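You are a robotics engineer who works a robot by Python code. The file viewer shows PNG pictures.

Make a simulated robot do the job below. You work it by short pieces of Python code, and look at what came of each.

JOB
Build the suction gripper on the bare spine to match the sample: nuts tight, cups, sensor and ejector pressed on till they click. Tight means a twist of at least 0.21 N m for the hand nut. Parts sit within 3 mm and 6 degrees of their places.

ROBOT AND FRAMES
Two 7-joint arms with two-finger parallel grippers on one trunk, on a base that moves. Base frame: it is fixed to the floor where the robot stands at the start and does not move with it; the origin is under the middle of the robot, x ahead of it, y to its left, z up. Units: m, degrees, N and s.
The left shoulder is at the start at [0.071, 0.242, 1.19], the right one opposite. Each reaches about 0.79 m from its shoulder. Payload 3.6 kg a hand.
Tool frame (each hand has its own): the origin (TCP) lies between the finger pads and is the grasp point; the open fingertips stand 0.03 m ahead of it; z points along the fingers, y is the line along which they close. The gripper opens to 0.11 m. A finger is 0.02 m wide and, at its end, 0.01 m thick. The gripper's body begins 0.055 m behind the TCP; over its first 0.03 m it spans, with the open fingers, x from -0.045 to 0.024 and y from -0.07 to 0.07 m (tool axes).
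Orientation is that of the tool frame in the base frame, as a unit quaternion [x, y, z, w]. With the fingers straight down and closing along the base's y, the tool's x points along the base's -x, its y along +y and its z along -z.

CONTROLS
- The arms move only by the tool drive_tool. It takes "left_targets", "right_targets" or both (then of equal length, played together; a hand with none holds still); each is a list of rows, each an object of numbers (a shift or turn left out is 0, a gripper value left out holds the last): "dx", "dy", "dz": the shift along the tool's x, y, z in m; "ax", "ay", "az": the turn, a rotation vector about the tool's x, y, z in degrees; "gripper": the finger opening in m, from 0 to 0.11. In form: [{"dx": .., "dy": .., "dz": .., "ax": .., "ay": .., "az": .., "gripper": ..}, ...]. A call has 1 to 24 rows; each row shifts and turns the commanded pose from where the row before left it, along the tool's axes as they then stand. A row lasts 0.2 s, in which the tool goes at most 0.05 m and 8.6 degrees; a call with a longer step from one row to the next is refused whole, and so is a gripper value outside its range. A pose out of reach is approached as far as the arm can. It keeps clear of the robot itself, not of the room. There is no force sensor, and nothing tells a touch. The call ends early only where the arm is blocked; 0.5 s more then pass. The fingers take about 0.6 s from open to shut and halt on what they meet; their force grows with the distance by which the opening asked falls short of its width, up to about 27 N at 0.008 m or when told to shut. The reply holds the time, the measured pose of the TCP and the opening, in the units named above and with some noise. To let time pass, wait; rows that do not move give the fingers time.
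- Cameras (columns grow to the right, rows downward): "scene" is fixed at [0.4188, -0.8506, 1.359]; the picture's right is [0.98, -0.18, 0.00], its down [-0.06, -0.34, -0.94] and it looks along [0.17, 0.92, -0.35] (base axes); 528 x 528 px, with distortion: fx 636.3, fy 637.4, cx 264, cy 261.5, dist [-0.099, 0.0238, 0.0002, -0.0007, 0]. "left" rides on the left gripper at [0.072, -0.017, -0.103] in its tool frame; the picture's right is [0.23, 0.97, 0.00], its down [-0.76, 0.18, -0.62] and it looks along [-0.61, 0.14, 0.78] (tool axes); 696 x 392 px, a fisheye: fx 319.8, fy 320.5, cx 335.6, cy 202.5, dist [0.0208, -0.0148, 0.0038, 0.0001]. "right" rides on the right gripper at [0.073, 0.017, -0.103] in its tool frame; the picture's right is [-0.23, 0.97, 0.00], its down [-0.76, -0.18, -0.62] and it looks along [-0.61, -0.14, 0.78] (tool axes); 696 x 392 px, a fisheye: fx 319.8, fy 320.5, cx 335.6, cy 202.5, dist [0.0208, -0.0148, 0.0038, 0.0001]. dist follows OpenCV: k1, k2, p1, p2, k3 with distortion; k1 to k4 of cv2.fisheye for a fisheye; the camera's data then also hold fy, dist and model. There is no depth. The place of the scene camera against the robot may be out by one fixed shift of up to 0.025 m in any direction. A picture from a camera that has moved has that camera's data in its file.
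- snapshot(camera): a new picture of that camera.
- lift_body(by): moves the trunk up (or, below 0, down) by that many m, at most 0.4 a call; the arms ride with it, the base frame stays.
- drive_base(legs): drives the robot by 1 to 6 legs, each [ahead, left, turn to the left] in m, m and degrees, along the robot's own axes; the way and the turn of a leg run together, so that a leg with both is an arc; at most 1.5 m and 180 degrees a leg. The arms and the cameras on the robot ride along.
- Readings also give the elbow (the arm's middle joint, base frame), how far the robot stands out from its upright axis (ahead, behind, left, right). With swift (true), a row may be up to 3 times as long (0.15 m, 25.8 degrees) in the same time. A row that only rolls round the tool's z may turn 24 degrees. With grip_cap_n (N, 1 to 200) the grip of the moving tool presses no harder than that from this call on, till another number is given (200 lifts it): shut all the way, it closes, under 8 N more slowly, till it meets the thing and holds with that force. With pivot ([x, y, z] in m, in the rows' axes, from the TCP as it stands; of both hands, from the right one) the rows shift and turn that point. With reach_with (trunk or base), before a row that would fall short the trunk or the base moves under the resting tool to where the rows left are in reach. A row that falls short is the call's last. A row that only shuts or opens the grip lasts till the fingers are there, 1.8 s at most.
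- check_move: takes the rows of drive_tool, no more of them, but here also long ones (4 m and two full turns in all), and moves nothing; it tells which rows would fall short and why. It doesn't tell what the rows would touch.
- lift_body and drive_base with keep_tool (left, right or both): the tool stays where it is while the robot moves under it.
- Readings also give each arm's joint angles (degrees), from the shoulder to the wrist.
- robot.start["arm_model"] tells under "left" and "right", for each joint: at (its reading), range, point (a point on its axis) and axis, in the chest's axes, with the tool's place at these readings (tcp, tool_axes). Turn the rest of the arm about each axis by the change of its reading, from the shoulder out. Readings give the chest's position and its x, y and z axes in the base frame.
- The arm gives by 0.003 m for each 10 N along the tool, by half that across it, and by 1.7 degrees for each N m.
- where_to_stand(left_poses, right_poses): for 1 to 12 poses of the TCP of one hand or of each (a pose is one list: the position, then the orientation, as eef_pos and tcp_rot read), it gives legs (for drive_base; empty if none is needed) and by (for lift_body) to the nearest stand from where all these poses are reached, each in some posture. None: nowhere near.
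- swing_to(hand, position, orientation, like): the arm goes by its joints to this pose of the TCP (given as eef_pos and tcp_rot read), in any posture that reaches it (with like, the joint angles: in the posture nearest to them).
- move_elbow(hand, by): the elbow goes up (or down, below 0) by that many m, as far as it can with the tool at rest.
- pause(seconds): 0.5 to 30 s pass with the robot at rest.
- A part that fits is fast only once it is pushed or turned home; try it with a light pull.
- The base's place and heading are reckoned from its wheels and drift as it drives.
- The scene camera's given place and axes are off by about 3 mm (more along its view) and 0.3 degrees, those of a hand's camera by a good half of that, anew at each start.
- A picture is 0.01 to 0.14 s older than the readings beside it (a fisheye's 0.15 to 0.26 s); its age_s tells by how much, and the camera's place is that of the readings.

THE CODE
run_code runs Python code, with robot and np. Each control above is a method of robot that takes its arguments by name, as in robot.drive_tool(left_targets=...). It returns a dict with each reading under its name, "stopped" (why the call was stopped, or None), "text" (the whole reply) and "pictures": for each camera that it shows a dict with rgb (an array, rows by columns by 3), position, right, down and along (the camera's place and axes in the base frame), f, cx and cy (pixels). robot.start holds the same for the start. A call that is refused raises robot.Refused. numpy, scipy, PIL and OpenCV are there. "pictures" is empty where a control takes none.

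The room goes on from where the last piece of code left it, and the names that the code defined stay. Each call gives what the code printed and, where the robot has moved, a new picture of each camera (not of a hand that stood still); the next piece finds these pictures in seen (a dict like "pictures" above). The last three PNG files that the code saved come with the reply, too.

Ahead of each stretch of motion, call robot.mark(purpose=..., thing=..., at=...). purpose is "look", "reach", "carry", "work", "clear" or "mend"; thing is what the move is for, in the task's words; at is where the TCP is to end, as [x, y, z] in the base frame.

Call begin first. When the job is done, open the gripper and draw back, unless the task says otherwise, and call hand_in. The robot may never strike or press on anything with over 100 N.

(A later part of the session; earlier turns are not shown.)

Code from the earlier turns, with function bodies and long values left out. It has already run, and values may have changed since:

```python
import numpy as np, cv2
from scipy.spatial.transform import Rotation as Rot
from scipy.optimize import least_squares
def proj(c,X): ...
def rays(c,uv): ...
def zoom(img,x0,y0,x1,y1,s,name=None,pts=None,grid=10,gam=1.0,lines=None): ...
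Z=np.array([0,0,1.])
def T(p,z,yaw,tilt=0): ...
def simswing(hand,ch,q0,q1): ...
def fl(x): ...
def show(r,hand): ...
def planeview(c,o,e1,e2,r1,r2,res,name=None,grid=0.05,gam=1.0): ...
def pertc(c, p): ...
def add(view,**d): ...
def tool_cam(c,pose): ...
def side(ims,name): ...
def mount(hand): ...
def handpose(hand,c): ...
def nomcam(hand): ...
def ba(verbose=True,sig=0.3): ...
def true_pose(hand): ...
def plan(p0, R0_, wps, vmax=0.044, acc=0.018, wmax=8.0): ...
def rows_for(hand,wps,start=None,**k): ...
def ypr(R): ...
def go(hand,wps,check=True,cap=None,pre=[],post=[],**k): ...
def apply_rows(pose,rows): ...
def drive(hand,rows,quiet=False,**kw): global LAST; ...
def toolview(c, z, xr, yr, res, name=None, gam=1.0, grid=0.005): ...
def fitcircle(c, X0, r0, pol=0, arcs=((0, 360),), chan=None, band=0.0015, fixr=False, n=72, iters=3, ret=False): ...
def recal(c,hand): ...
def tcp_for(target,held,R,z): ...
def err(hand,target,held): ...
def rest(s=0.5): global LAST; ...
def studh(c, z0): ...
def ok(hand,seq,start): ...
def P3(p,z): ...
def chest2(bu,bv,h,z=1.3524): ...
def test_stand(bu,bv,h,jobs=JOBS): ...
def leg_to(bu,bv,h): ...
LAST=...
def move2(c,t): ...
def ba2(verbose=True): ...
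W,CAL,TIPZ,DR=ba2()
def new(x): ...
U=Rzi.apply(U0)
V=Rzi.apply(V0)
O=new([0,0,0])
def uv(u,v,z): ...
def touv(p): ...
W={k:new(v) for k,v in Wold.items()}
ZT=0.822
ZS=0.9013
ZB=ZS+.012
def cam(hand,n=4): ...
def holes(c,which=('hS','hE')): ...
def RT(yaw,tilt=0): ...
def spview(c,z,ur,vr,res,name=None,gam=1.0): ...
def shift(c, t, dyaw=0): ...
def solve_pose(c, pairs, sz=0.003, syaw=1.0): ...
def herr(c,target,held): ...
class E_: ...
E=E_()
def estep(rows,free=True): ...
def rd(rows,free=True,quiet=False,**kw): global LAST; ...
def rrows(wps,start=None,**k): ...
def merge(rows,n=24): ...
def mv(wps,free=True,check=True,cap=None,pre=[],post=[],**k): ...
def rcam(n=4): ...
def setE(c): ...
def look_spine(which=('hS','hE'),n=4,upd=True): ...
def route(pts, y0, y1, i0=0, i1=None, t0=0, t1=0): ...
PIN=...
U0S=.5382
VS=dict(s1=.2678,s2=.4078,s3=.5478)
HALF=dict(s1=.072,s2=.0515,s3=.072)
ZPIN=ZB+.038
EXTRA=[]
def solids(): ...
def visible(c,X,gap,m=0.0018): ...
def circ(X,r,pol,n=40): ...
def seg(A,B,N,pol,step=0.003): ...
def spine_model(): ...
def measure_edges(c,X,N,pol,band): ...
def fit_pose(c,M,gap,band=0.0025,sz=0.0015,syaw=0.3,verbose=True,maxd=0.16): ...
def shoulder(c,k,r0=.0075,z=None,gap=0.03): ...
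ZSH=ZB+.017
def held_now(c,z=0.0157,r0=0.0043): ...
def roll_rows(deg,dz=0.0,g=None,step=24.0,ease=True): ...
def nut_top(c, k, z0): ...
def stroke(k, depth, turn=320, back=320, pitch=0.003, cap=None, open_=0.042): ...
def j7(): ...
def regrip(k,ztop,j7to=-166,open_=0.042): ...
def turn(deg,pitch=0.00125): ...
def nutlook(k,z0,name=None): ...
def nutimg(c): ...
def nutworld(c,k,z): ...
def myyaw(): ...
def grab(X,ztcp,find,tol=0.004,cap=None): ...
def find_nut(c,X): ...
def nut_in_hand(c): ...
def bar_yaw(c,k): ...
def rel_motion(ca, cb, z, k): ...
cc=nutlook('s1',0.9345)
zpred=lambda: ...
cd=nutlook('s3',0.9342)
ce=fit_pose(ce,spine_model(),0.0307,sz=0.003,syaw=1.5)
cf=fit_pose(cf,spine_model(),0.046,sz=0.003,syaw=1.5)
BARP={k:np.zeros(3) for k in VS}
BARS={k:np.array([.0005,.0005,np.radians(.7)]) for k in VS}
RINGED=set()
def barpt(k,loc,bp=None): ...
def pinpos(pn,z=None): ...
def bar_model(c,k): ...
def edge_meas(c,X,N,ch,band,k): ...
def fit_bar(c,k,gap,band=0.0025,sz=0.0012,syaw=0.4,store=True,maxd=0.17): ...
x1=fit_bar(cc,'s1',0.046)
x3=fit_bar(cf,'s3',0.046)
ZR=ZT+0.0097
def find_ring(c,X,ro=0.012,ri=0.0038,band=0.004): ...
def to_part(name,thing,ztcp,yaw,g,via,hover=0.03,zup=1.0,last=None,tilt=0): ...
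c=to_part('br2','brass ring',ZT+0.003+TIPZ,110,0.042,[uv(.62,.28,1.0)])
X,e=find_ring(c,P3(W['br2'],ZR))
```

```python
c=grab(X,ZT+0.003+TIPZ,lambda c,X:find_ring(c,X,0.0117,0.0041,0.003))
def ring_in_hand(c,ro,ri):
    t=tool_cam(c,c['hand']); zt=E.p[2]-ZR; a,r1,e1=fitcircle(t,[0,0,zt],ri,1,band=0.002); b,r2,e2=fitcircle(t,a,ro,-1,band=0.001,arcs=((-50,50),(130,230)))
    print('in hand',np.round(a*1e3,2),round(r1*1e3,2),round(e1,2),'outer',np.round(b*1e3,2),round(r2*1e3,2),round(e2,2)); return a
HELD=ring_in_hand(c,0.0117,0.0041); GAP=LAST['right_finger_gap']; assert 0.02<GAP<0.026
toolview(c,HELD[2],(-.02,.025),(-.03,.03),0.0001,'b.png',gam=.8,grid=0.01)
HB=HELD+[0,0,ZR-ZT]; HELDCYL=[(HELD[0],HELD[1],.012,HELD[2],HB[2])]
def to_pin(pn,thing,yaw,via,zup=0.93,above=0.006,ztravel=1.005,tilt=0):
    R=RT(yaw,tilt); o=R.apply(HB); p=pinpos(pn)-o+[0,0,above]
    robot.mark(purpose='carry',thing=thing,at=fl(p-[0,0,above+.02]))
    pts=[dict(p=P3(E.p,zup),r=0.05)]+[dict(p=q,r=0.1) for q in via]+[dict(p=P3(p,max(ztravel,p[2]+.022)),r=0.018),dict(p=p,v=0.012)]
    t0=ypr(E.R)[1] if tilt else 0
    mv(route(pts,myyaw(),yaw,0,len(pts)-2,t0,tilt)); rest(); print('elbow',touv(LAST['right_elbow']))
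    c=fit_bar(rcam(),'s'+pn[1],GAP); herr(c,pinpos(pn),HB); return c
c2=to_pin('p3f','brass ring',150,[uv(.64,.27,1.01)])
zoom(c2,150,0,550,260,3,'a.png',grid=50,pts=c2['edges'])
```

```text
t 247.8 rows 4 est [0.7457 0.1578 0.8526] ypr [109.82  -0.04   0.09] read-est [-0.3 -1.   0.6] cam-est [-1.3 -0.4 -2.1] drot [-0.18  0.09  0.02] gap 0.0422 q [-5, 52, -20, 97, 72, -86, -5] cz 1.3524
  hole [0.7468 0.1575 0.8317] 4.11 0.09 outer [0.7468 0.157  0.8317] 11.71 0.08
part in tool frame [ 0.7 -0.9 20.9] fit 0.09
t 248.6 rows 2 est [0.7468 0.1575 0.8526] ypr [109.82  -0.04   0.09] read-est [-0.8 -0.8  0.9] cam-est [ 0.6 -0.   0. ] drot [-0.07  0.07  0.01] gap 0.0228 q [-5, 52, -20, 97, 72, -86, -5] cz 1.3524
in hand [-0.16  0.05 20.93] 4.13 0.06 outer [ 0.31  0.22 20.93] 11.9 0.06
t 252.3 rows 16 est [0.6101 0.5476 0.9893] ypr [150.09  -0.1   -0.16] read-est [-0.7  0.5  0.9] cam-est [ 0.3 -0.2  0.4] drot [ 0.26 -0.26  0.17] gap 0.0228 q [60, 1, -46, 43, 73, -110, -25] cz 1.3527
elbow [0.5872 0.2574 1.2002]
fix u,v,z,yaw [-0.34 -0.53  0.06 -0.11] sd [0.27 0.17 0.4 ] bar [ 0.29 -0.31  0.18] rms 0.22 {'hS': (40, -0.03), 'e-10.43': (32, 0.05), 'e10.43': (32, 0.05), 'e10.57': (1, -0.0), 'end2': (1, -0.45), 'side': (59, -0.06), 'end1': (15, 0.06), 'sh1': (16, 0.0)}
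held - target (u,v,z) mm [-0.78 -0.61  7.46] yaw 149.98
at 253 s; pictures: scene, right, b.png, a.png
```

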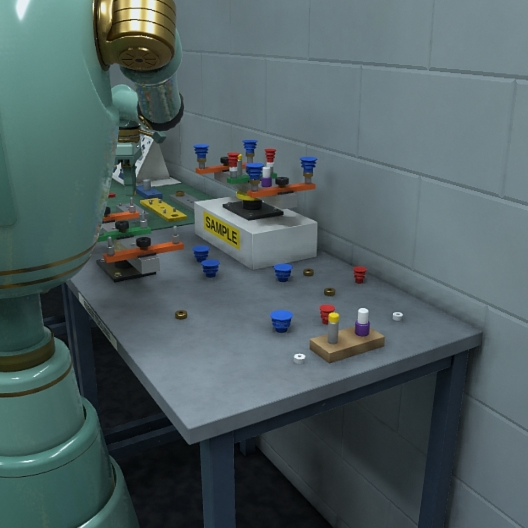

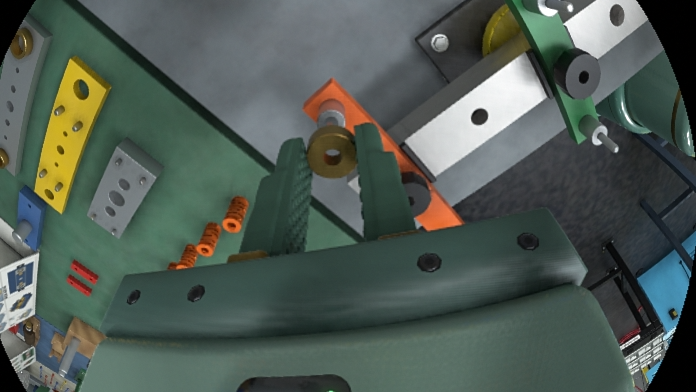

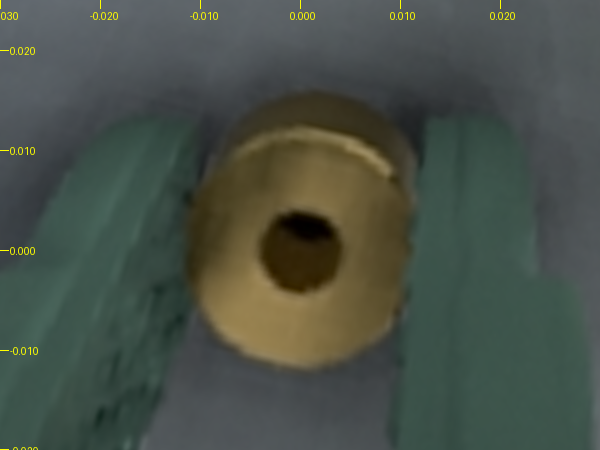

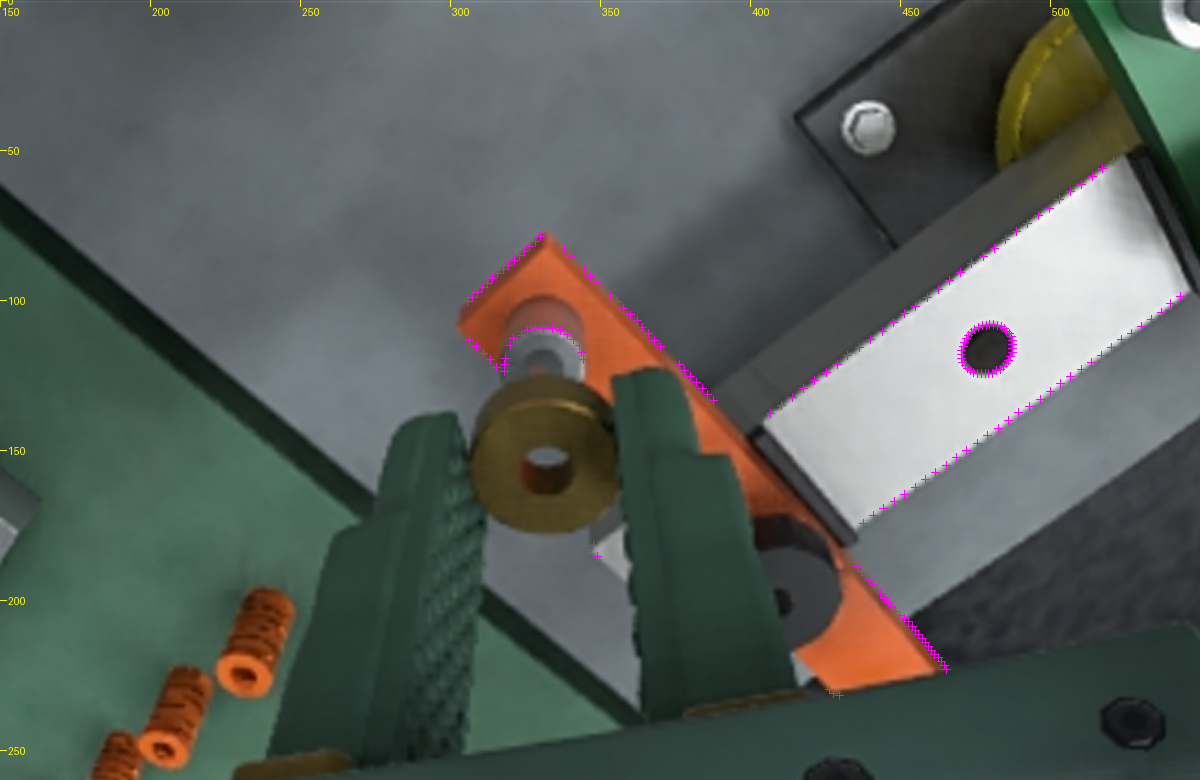

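```python
def lag():
    pc,_=true_pose('right'); return ((pc+np.array(LAST['right_eef_pos']))/2-E.p)[2]
def insert(c2,target,zend,first=0.007,v=0.005,maxlag=0.003):
    # target: top of the pin or hole; zend: final height of the held part's lower end
    setE(c2); R=RT(myyaw(),round(ypr(E.R)[1]/5)*5); o=R.apply(HB); p=target-o
    mv([dict(p=P3(p,(E.p[2]+p[2])/2),R=R,r=0.001,v=0.004),dict(p=p-[0,0,first],R=R,v=0.004)],free=False)
    l=lag(); print('lag',round(l*1e3,1))
    if l>maxlag: raise RuntimeError('did not enter')
    mv([dict(p=P3(p,zend-o[2]),R=R,v=v)],free=False); rest()
insert(c2,pinpos('p3f'),ZSH-0.0005)
c=rcam(); c2=fit_bar(c,'s3',GAP,sz=0.003,store=False); e=herr(c2,pinpos('p3f',ZSH),HB); 
zoom(c2,240,60,440,220,4,'a.png',grid=50)
```

```text
t 253.8 rows 4 est [0.6106 0.5477 0.9749] ypr [149.98  -0.     0.  ] read-est [-0.7  0.5 -0.7] cam-est [-1.   0.5 -0.9] drot [-0.26 -0.18  0.05] gap 0.0228 q [60, 0, -47, 38, 72, -106, -29] cz 1.3527
lag -0.8
t 254.9 rows 4 est [0.6106 0.5477 0.9604] ypr [149.98  -0.     0.  ] read-est [-0.7 -1.1  3.7] cam-est [-1.8  0.2  1.5] drot [-0.13 -0.19  0.13] gap 0.0228 q [61, -1, -47, 34, 70, -102, -32] cz 1.3529
fix u,v,z,yaw [-0.29 -0.7   1.19 -0.2 ] sd [0.28 0.19 0.39] bar [ 0.29 -0.35  0.11] rms 0.11 {'hS': (40, 0.04), 'e-10.43': (23, -0.03), 'e10.43': (32, -0.01), 'side': (12, 0.1), 'end1': (15, 0.0)}
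held - target (u,v,z) mm [-0.29 -0.7   0.69] yaw 149.78
at 255 s; pictures: scene, right, a.png
```

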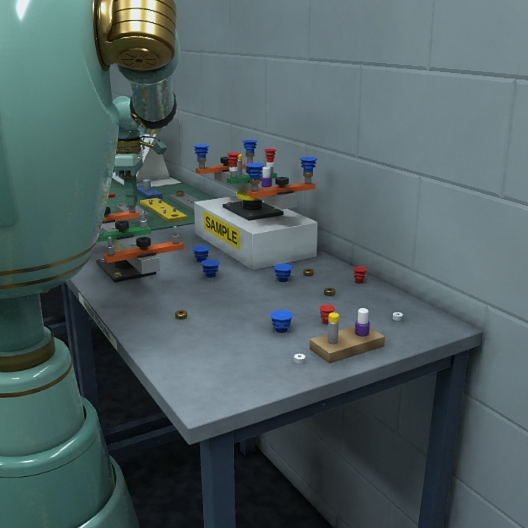

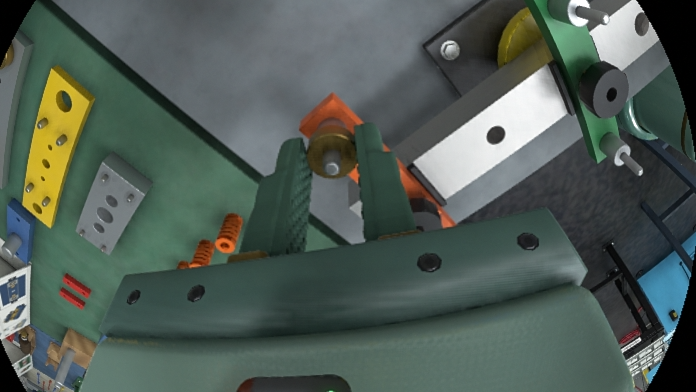

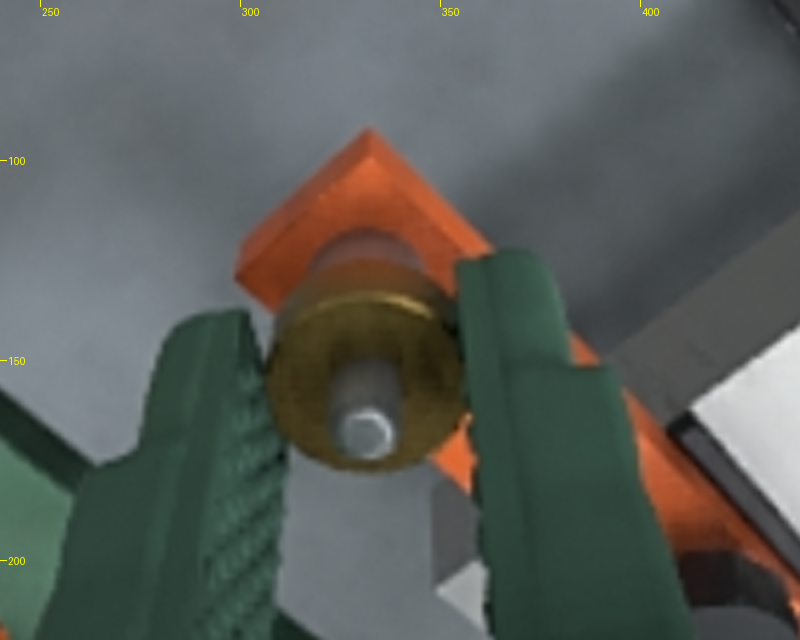

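```python
print(LAST['time'],LAST['right_finger_gap'],touv(E.p),touv(true_pose('right')[0]),myyaw())
c=rcam(); c2=fit_bar(c,'s3',GAP,sz=0.003,store=False); e=herr(c2,pinpos('p3f',ZSH),HB)
Lc=cam('left',6); zoom(Lc,380,40,470,130,8,'a.png',grid=0,gam=.7).rotate(180).save('a.png')
```

```text
255.4 0.0228 [0.6106 0.5477 0.9604] [0.6089 0.5479 0.9619] 149.9753721595653
fix u,v,z,yaw [-0.28 -0.7   1.2  -0.21] sd [0.28 0.19 0.4 ] bar [ 0.31 -0.35  0.1 ] rms 0.11 {'hS': (40, 0.05), 'e-10.43': (23, -0.04), 'e10.43': (32, -0.02), 'side': (12, 0.1), 'end1': (15, 0.0)}
held - target (u,v,z) mm [-0.28 -0.7   0.7 ] yaw 149.77
at 255 s; pictures: a.png
```

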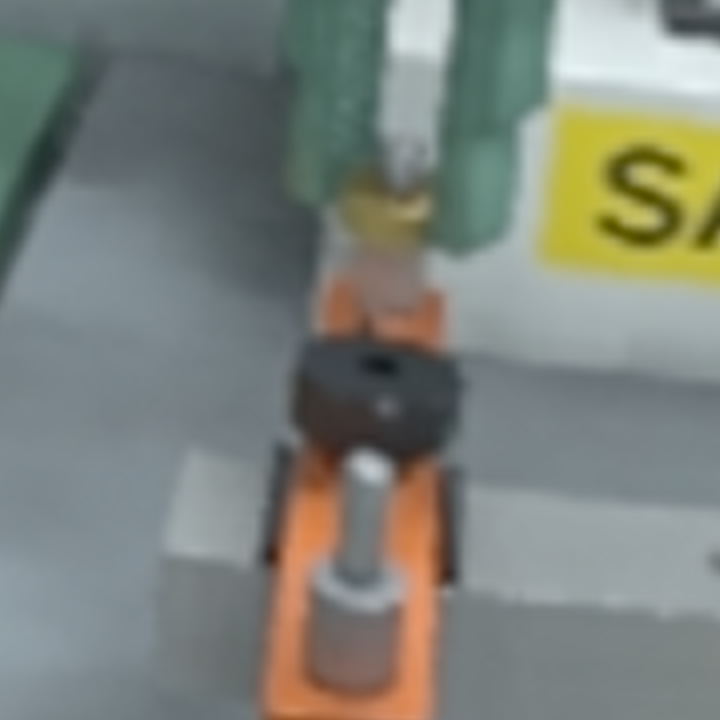

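```python
def mounted_ring(pn,r=.0117):
    p=touv(pinpos(pn)); RINGED.add(pn); EXTRA.append((p[0],p[1],r,ZSH,ZSH+.010))
def release(thing,g):
    global HELDCYL
    robot.mark(purpose='clear',thing=thing,at=fl(P3(E.p,1.0))); rd([dict(gripper=g)],free=False,quiet=True); HELDCYL=[]
release('brass ring',0.042); mounted_ring('p3f')
c=to_part('br4','second brass ring',ZT+0.003+TIPZ,110,0.042,[uv(.66,.2,1.0)],last=-0.04*U+0.0*V)
X,e=find_ring(c,P3(W['br4'],ZR),0.0117,0.0041)
Lc=cam('left',6); side([zoom(c,240,40,440,220,3,grid=20,pts=proj(c,[X])),zoom(Lc,380,40,470,130,6,grid=0,gam=.7).rotate(180)],'a.png')
```

```text
t 260.0 rows 18 est [0.8627 0.0488 0.8825] ypr [110.05  -0.05   0.16] read-est [-0.1  0.2 -0.2] cam-est [ 0.8 -0.2 -0.3] drot [-0.24  0.16  0.09] gap 0.042 q [-19, 60, 2, 84, 86, -79, -33] cz 1.3521
elbow [ 0.6914 -0.1474  1.1988]
  hole [0.8631 0.0492 0.8317] 4.17 0.1 outer [0.8633 0.0489 0.8317] 11.78 0.1
at 261 s; pictures: scene, right, a.png
```

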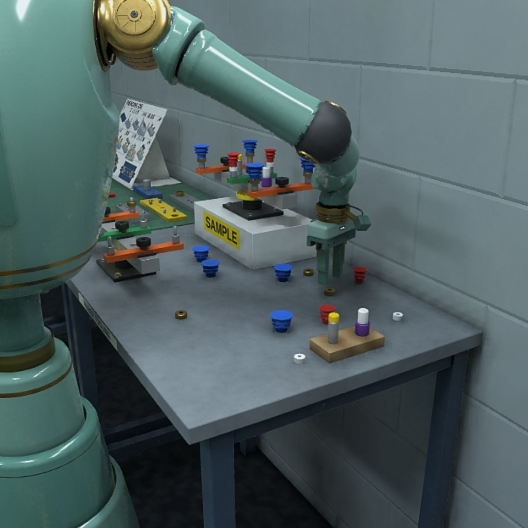

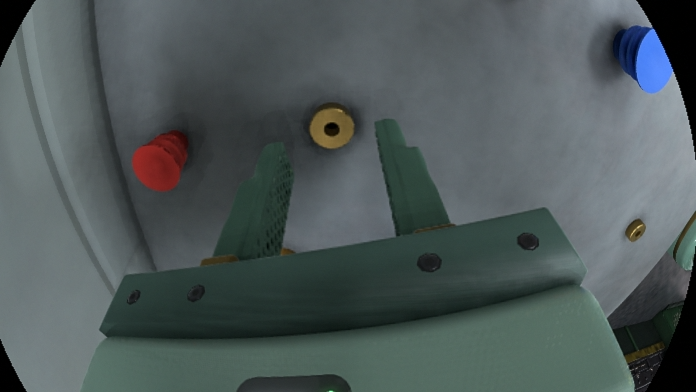

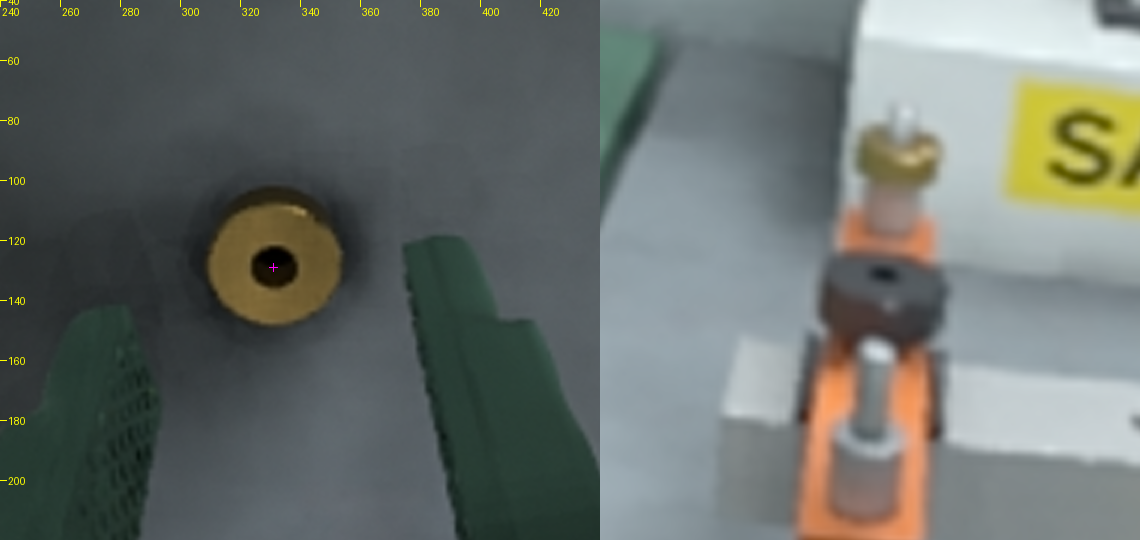

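```python
def take_ring(X,ro=0.0117,ri=0.0041):
    global HELD,HB,GAP,HELDCYL
    c=grab(X,ZT+0.003+TIPZ,lambda c,X:find_ring(c,X,ro,ri,0.003))
    HELD=ring_in_hand(c,ro,ri); GAP=LAST['right_finger_gap']; assert abs(GAP-2*ro)<0.003
    HB=HELD+[0,0,ZR-ZT]; HELDCYL=[(HELD[0],HELD[1],ro+.0003,HELD[2],HB[2])]; return c
c=take_ring(X)
c2=to_pin('p3n','second brass ring',140,[uv(.66,.17,1.005)])
zoom(c2,150,0,550,260,3,'a.png',grid=50,pts=c2['edges'])
```

```text
t 261.9 rows 4 est [0.8626 0.0491 0.8524] ypr [110.07  -0.07   0.07] read-est [-0.8 -0.1 -0.8] cam-est [-0.6 -0.2 -1.2] drot [-0.25  0.03  0.05] gap 0.042 q [-14, 56, -2, 78, 82, -77, -37] cz 1.3521
  hole [0.8633 0.0481 0.8317] 4.18 0.07 outer [0.8633 0.0476 0.8317] 11.84 0.1
part in tool frame [ 1.2 -0.3 20.7] fit 0.07
t 262.6 rows 2 est [0.8633 0.0481 0.8524] ypr [110.07  -0.07   0.07] read-est [-0.4  0.1 -1.1] cam-est [-0.5  0.5 -0.1] drot [ 0.07  0.01 -0.04] gap 0.0229 q [-15, 57, -2, 78, 82, -77, -37] cz 1.352
in hand [-0.91 -0.04 20.68] 4.17 0.05 outer [-0.47  0.16 20.68] 11.92 0.13
t 267.9 rows 21 est [0.4664 0.5449 0.9873] ypr [139.96   0.09  -0.11] read-est [ 0.  -0.9  0.6] cam-est [-0.4 -0.  -0.8] drot [ 0.22  0.08 -0.07] gap 0.0229 q [54, -7, -53, 55, 74, -116, 6] cz 1.3523
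elbow [0.5343 0.2628 1.1757]
fix u,v,z,yaw [ 0.22 -0.68  1.16 -0.08] sd [0.17 0.46 0.82] bar [0.02 0.14 0.18] rms 0.22 {'e-10.43': (7, -0.03), 'e-10.57': (3, 0.02), 'e10.57': (1, 0.25), 'end2': (11, -0.05), 'side': (68, -0.04), 'end-1': (3, 0.05), 'sh-1': (15, 0.14)}
held - target (u,v,z) mm [-0.25 -2.85  6.8 ] yaw 139.88
at 268 s; pictures: scene, right, a.png
```

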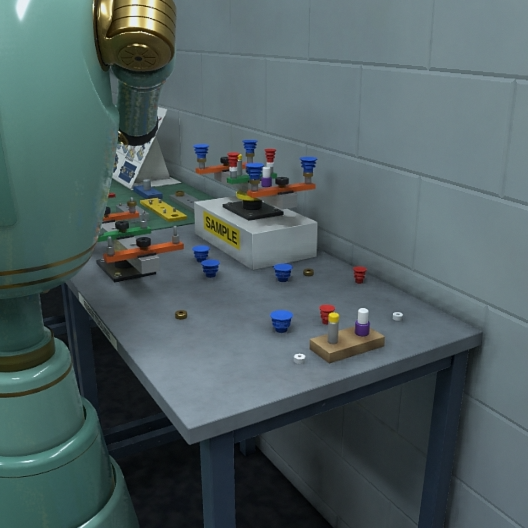

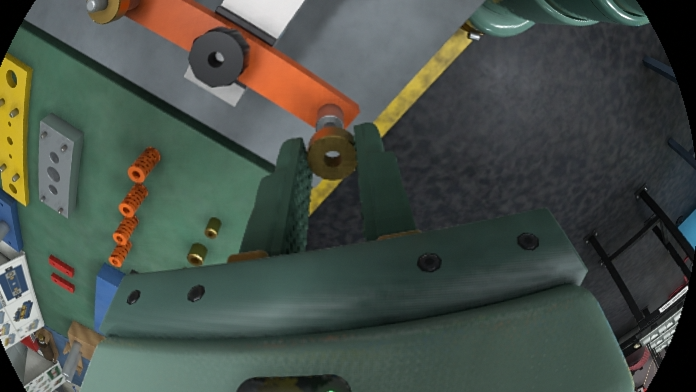

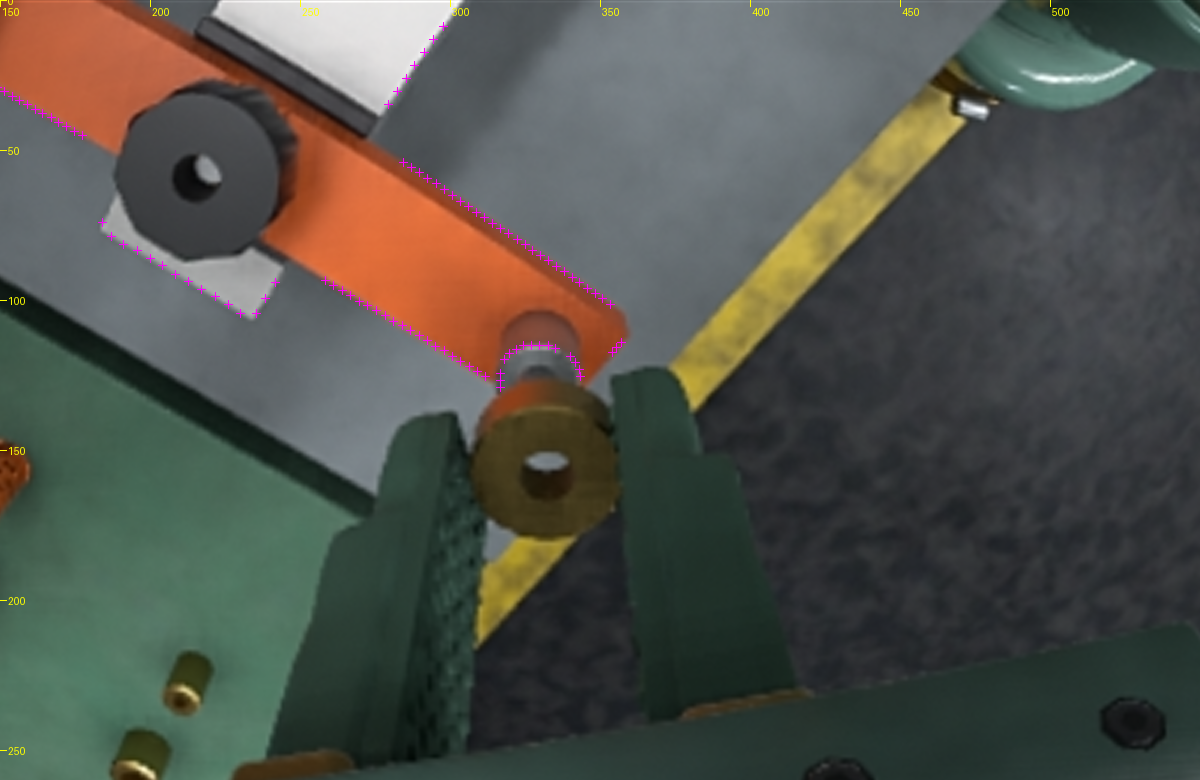

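```python
insert(c2,pinpos('p3n'),ZSH-0.0003,first=0.006)
c=rcam(); c2=fit_bar(c,'s3',GAP,sz=0.002,store=False); e=herr(c2,pinpos('p3n',ZSH),HB); ring_now=fitcircle(tool_cam(c,c['hand']),HELD,0.0117,-1,band=0.002,arcs=((130,230),),fixr=True); print(ring_now)
zoom(c2,240,60,440,220,4,'a.png',grid=50)
```

```text
t 269.7 rows 4 est [0.4669 0.5471 0.9757] ypr [139.88  -0.     0.  ] read-est [-0.4  0.2 -1.2] cam-est [-0.2  0.7 -1.6] drot [ 0.04 -0.03  0.17] gap 0.0229 q [55, -8, -53, 50, 72, -112, 3] cz 1.3523
lag -1.4
t 270.7 rows 4 est [0.4669 0.5471 0.9604] ypr [139.88  -0.     0.  ] read-est [0.2 0.  1.2] cam-est [-0.1  1.6 -1.2] drot [-0.04 -0.06  0.15] gap 0.0229 q [55, -9, -54, 47, 70, -109, 0] cz 1.3521
fix u,v,z,yaw [ 0.61 -0.11  2.45  0.1 ] sd [0.18 0.5  0.91] bar [0.02 0.17 0.09] rms 0.14 {'e-10.43': (7, -0.04), 'e-10.57': (3, 0.1), 'end2': (4, -0.02), 'side': (62, -0.01)}
held - target (u,v,z) mm [ 0.6  -0.11  2.15] yaw 139.98
(array([0.00018814, 0.00325009, 0.02067598]), 0.0117, np.float64(0.20599770882314317))
at 271 s; pictures: scene, right, a.png
```

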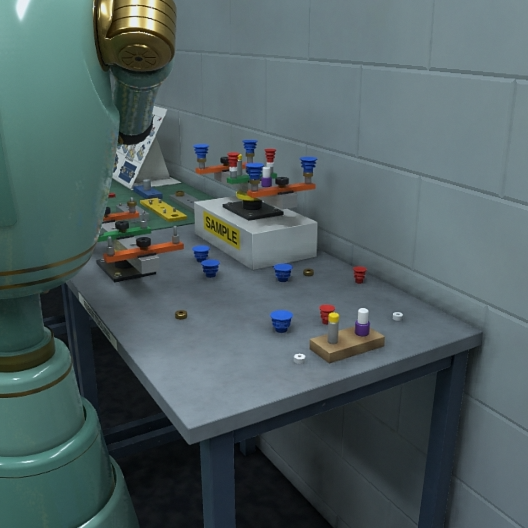

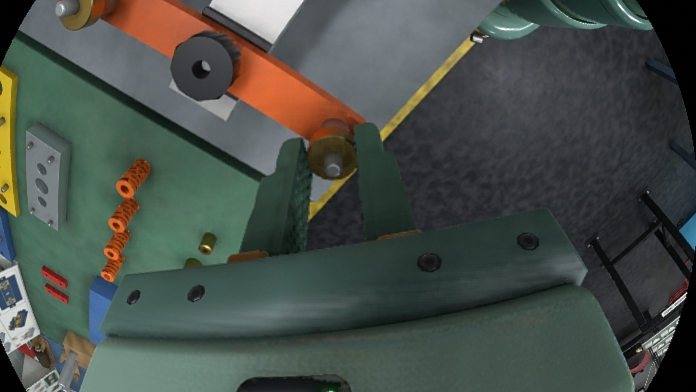

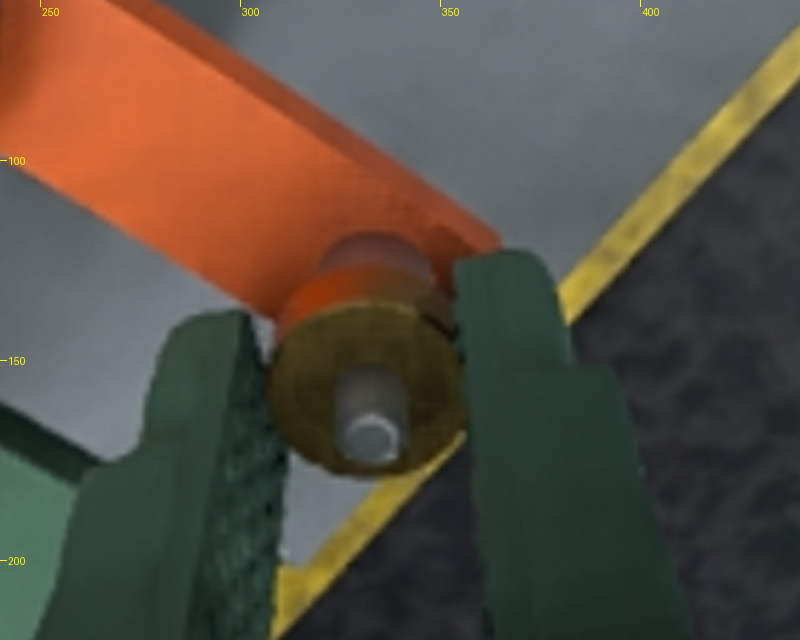

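```python
release('second brass ring',0.04); mounted_ring('p3n')
c=to_part('br3','third brass ring',ZT+0.003+TIPZ,90,0.04,[uv(.66,.16,1.0)],last=-0.03*U-0.035*V)
X,e=find_ring(c,P3(W['br3'],ZR),0.0117,0.0041)
Lc=cam('left',6); side([zoom(c,240,40,440,220,3,grid=20,pts=proj(c,[X])),zoom(Lc,380,40,470,130,6,grid=0,gam=.7).rotate(180)],'a.png')
```

```text
t 276.2 rows 19 est [0.8866 0.1657 0.8832] ypr [90.16 -0.14 -0.02] read-est [-0.   0.2  0.9] cam-est [ 0.3  0.2 -0.9] drot [-0.21 -0.1   0.26] gap 0.0395 q [14, 50, -14, 69, 80, -92, -9] cz 1.3525
elbow [ 0.7048 -0.0455  1.1558]
  hole [0.8868 0.1629 0.8317] 4.14 0.05 outer [0.8865 0.1625 0.8317] 11.79 0.13
at 277 s; pictures: scene, right, a.png
```

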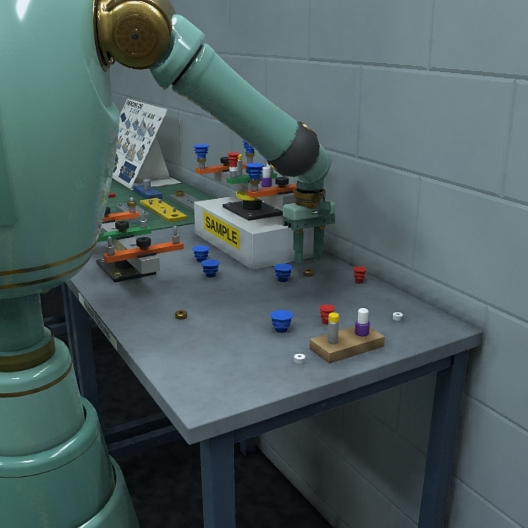

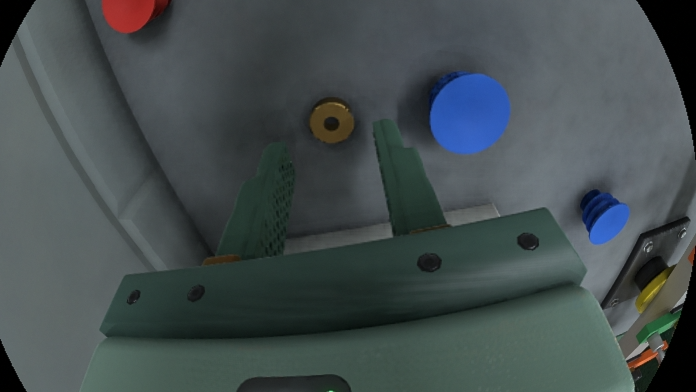

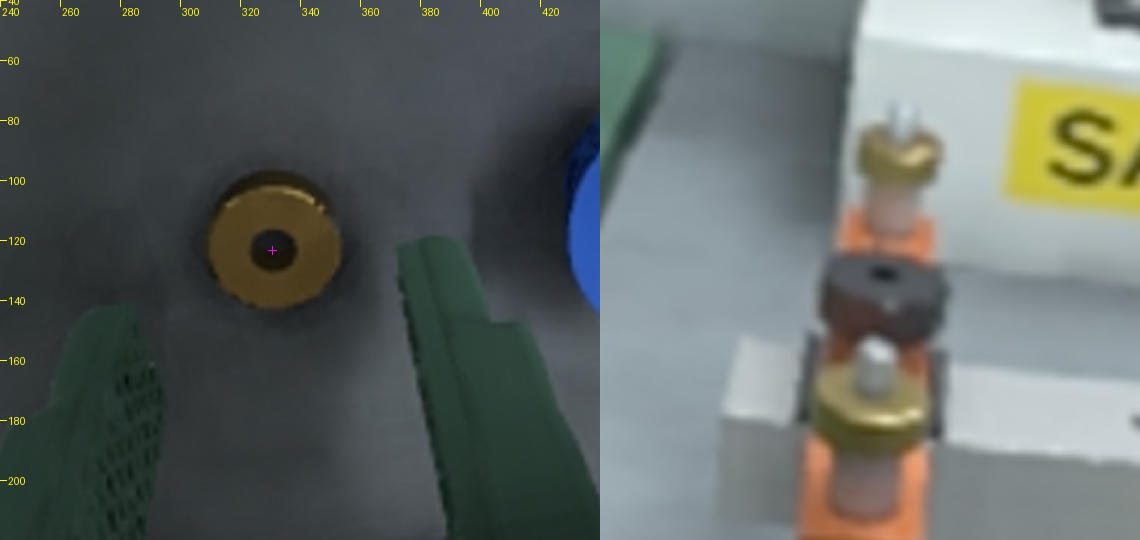

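```python
c=take_ring(X,0.0117,0.0041)
c2=to_pin('p1f','third brass ring',110,[uv(.72,.14,1.0)])
zoom(c2,150,0,550,260,3,'a.png',grid=50,pts=c2['edges'])
```

```text
t 277.6 rows 4 est [0.8868 0.1637 0.8528] ypr [90.2  -0.07 -0.  ] read-est [0.2 0.6 0.1] cam-est [-0.2  1.4 -1. ] drot [-0.16 -0.07  0.08] gap 0.0395 q [15, 47, -16, 63, 76, -87, -14] cz 1.3525
  hole [0.8863 0.1619 0.8317] 4.07 0.05 outer [0.8861 0.1615 0.8317] 11.64 0.1
part in tool frame [ 1.8  0.4 21.1] fit 0.05
t 278.1 rows 2 est [0.8863 0.1619 0.8528] ypr [90.2  -0.07 -0.  ] read-est [-0.1  0.8  0.6] cam-est [-0.   1.1  0.4] drot [ 0.36 -0.11  0.07] gap 0.0228 q [14, 47, -15, 64, 77, -87, -14] cz 1.3525
in hand [-0.51  0.31 21.08] 4.14 0.05 outer [-0.17  0.42 21.08] 11.87 0.1
t 281.1 rows 13 est [0.6123 0.2686 0.988 ] ypr [109.9    0.1    0.07] read-est [0.9 1.6 0. ] cam-est [ 1.2  0.2 -0.2] drot [ 0.08  0.27 -0.23] gap 0.0228 q [21, 45, -39, 122, 93, -127, 47] cz 1.3526
elbow [ 0.6953 -0.0044  1.137 ]
fix u,v,z,yaw [-0.19  0.81  0.67 -0.32] sd [0.15 0.21 0.23] bar [ 0.04 -0.04  0.26] rms 0.3 {'hE': (18, 0.05), 'e-10.29': (22, -0.01), 'e-10.23': (3, -0.01), 'e10.29': (3, 0.08), 'e10.23': (4, -0.05), 'end1': (26, 0.05), 'side': (80, -0.03), 'end-1': (5, 0.47), 'sh-1': (20, 0.34), 'sh1': (11, 0.17)}
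held - target (u,v,z) mm [1.31 1.79 6.54] yaw 109.58
at 282 s; pictures: scene, right, a.png
```

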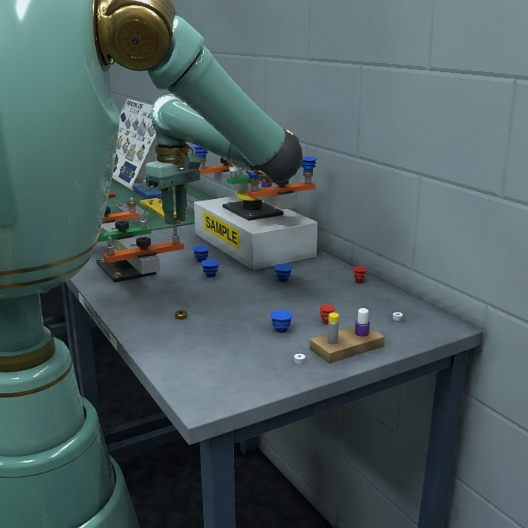

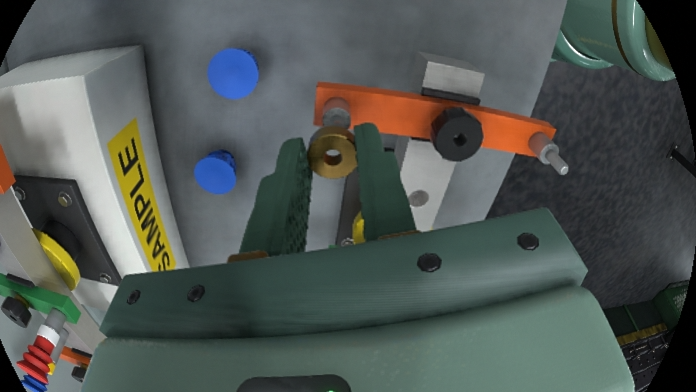

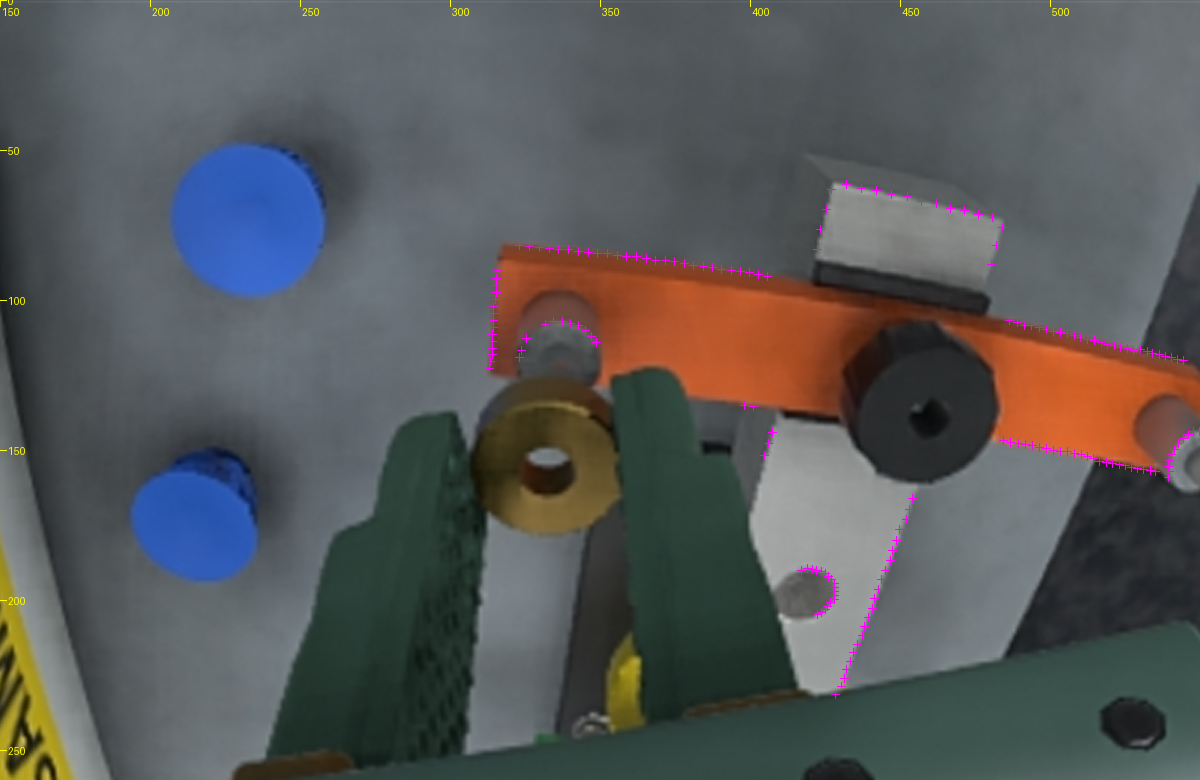

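```python
insert(c2,pinpos('p1f'),ZSH-0.0003,first=0.006)
c=rcam(); c2=fit_bar(c,'s1',GAP,sz=0.002,store=False); e=herr(c2,pinpos('p1f',ZSH),HB)
zoom(c2,240,60,440,220,3,'a.png',grid=50)
# reach test for the next ring, nothing moves
pg=P3(W['br1'],ZT+0.003+TIPZ)
for yaw in(110,80,140):
    seq=[(P3(E.p,0.99),E.R),(uv(.61,.19,.98),RT(yaw)),(uv(.565,.115,.92),RT(yaw)),(pg+[0,0,.03],RT(yaw)),(pg,RT(yaw)),(pg+[0,0,.04],RT(yaw)),(uv(.55,.2,.98),RT(yaw)),(uv(.50,.255,.995),RT(150)),(uv(.466,.268,.99),RT(170)),(uv(.466,.268,.96),RT(170))]
    print(yaw,ok('right',seq,(E.p,E.R)))
```

```text
t 282.8 rows 4 est [0.6107 0.2677 0.9761] ypr [109.58  -0.     0.  ] read-est [-0.  -0.1  0.4] cam-est [-1.2 -0.5  0. ] drot [-0.05 -0.19  0.61] gap 0.0228 q [19, 44, -39, 121, 90, -126, 45] cz 1.3527
lag 0.2
t 284.0 rows 4 est [0.6107 0.2677 0.9608] ypr [109.58  -0.     0.  ] read-est [-0.3 -1.8  1.4] cam-est [ 0.5 -0.9  2.6] drot [ 0.08 -0.24  0.56] gap 0.0228 q [17, 43, -38, 119, 87, -125, 42] cz 1.3524
fix u,v,z,yaw [-0.38 -0.53  0.52  0.41] sd [0.26 0.34 0.32] bar [-0.2  -0.34  0.09] rms 0.23 {'e-10.23': (3, -0.48), 'e10.29': (2, -0.02), 'e10.23': (4, -0.05), 'end1': (19, -0.05), 'side': (55, 0.02), 'end-1': (3, 0.17)}
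held - target (u,v,z) mm [-0.39 -0.53  0.22] yaw 109.99
110 ok
80 ok
140 ok
at 285 s; pictures: scene, right, a.png
```

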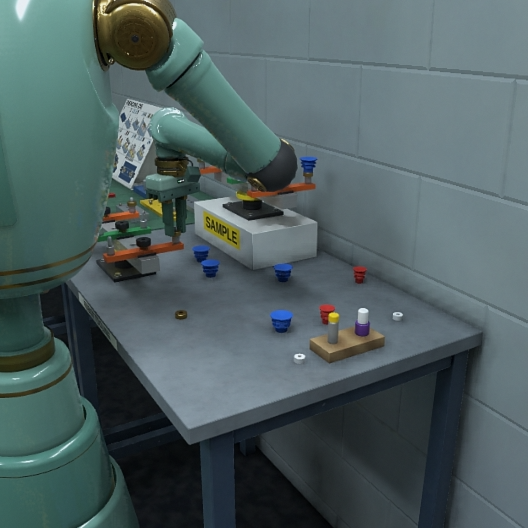

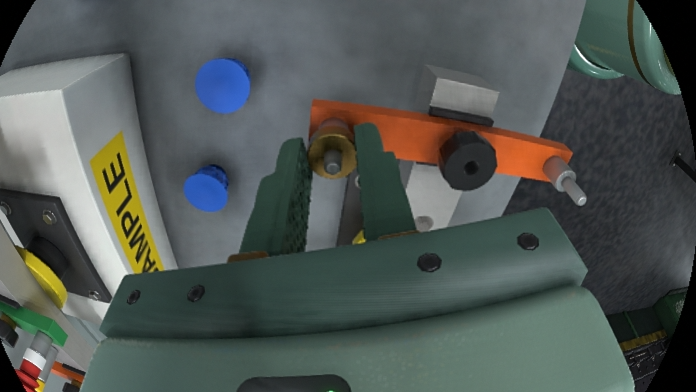

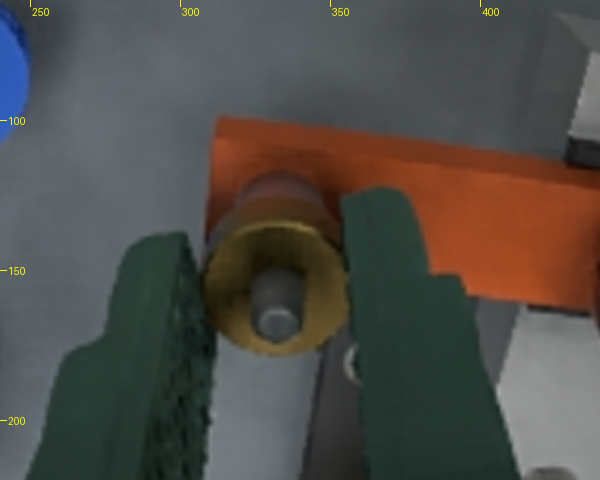

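```python
release('third brass ring',0.042); mounted_ring('p1f')
pg=P3(W['br1'],ZT+0.003+TIPZ); robot.mark(purpose='reach',thing='fourth brass ring',at=fl(pg))
mv(route([dict(p=P3(E.p,0.992),r=0.012),dict(p=uv(.605,.19,.985),r=0.05),dict(p=uv(.56,.112,.925),r=0.03),dict(p=pg+[0,0,.03])],myyaw(),125,0,2)); rest(); print(touv(LAST['right_elbow']))
c=rcam(); X,e=find_ring(c,P3(W['br1'],ZR),0.0117,0.0041)
zoom(c,240,40,440,220,3,'a.png',grid=20,pts=proj(c,[X]))
```

```text
t 287.5 rows 9 est [0.5471 0.1004 0.8829] ypr [125.16   0.02  -0.11] read-est [ 0.6 -1.5 -0.3] cam-est [ 0.6 -3.3 -0.5] drot [ 0.27 -0.14  0.44] gap 0.0418 q [-21, 55, -36, 131, 50, -92, 17] cz 1.3522
[ 0.6558 -0.1564  1.1642]
  hole [0.5467 0.103  0.8317] 4.22 0.05 outer [0.5469 0.1026 0.8317] 11.8 0.09
at 288 s; pictures: scene, right, a.png
```

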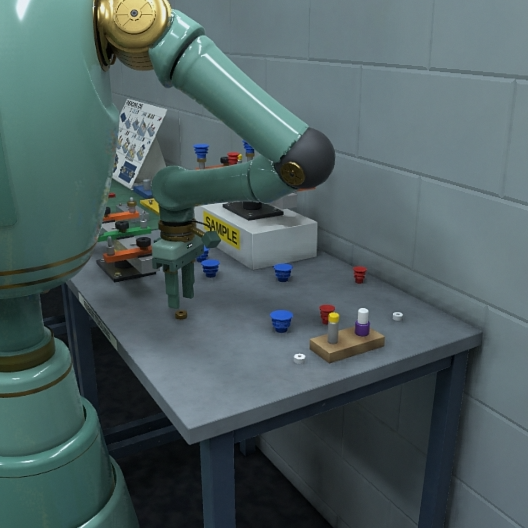

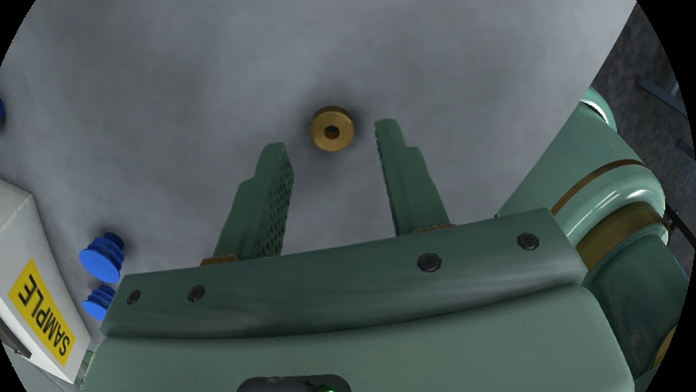

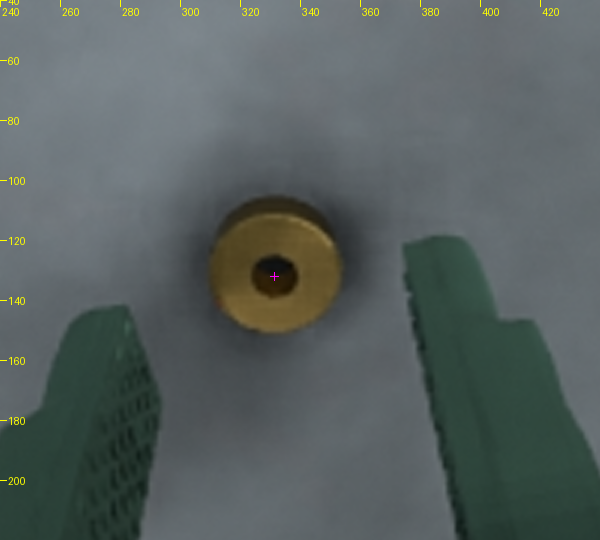

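```python
c=take_ring(X,0.0117,0.0041)
c2=to_pin('p1n','fourth brass ring',160,[uv(.555,.185,.995)],zup=0.905,ztravel=1.003)
zoom(c2,150,0,550,260,3,'a.png',grid=50,pts=c2['edges'])
```

```text
t 288.9 rows 4 est [0.5467 0.103  0.8528] ypr [125.22   0.02  -0.08] read-est [-1.2  0.9 -1.3] cam-est [ 0.9 -1.2 -0.8] drot [ 0.29 -0.11  0.22] gap 0.0418 q [-19, 51, -38, 125, 46, -88, 14] cz 1.3522
  hole [0.5473 0.1004 0.8317] 4.16 0.05 outer [0.5475 0.0999 0.8317] 11.69 0.09
part in tool frame [ 2.5  1.  21.1] fit 0.05
t 289.7 rows 2 est [0.5473 0.1004 0.8528] ypr [125.22   0.02  -0.08] read-est [-0.3 -1.7  1.1] cam-est [-1.1 -0.6 -0.9] drot [-0.11  0.03  0.21] gap 0.0228 q [-20, 52, -38, 125, 47, -88, 14] cz 1.3522
in hand [ 1.27  0.14 21.06] 4.06 0.2 outer [ 1.71  0.26 21.06] 11.91 0.07
t 292.4 rows 11 est [0.4646 0.2678 0.9877] ypr [160.03  -0.04   0.04] read-est [-0.9  0.7  0.3] cam-est [-0.2 -1.1 -1.1] drot [-0.12 -0.13  0.11] gap 0.0228 q [30, 32, -64, 130, 94, -140, 31] cz 1.3518
elbow [0.6595 0.0637 1.1102]
fix u,v,z,yaw [ 0.29 -1.41  1.03 -0.06] sd [0.15 0.24 0.37] bar [0.06 0.04 0.25] rms 0.17 {'hE': (40, 0.06), 'e-10.29': (32, 0.07), 'e-10.23': (3, 0.0), 'e10.29': (31, 0.07), 'side': (50, -0.15), 'end-1': (1, 0.05), 'sh-1': (12, 0.04)}
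held - target (u,v,z) mm [-0.18 -1.71  6.71] yaw 159.97
at 293 s; pictures: scene, right, a.png
```

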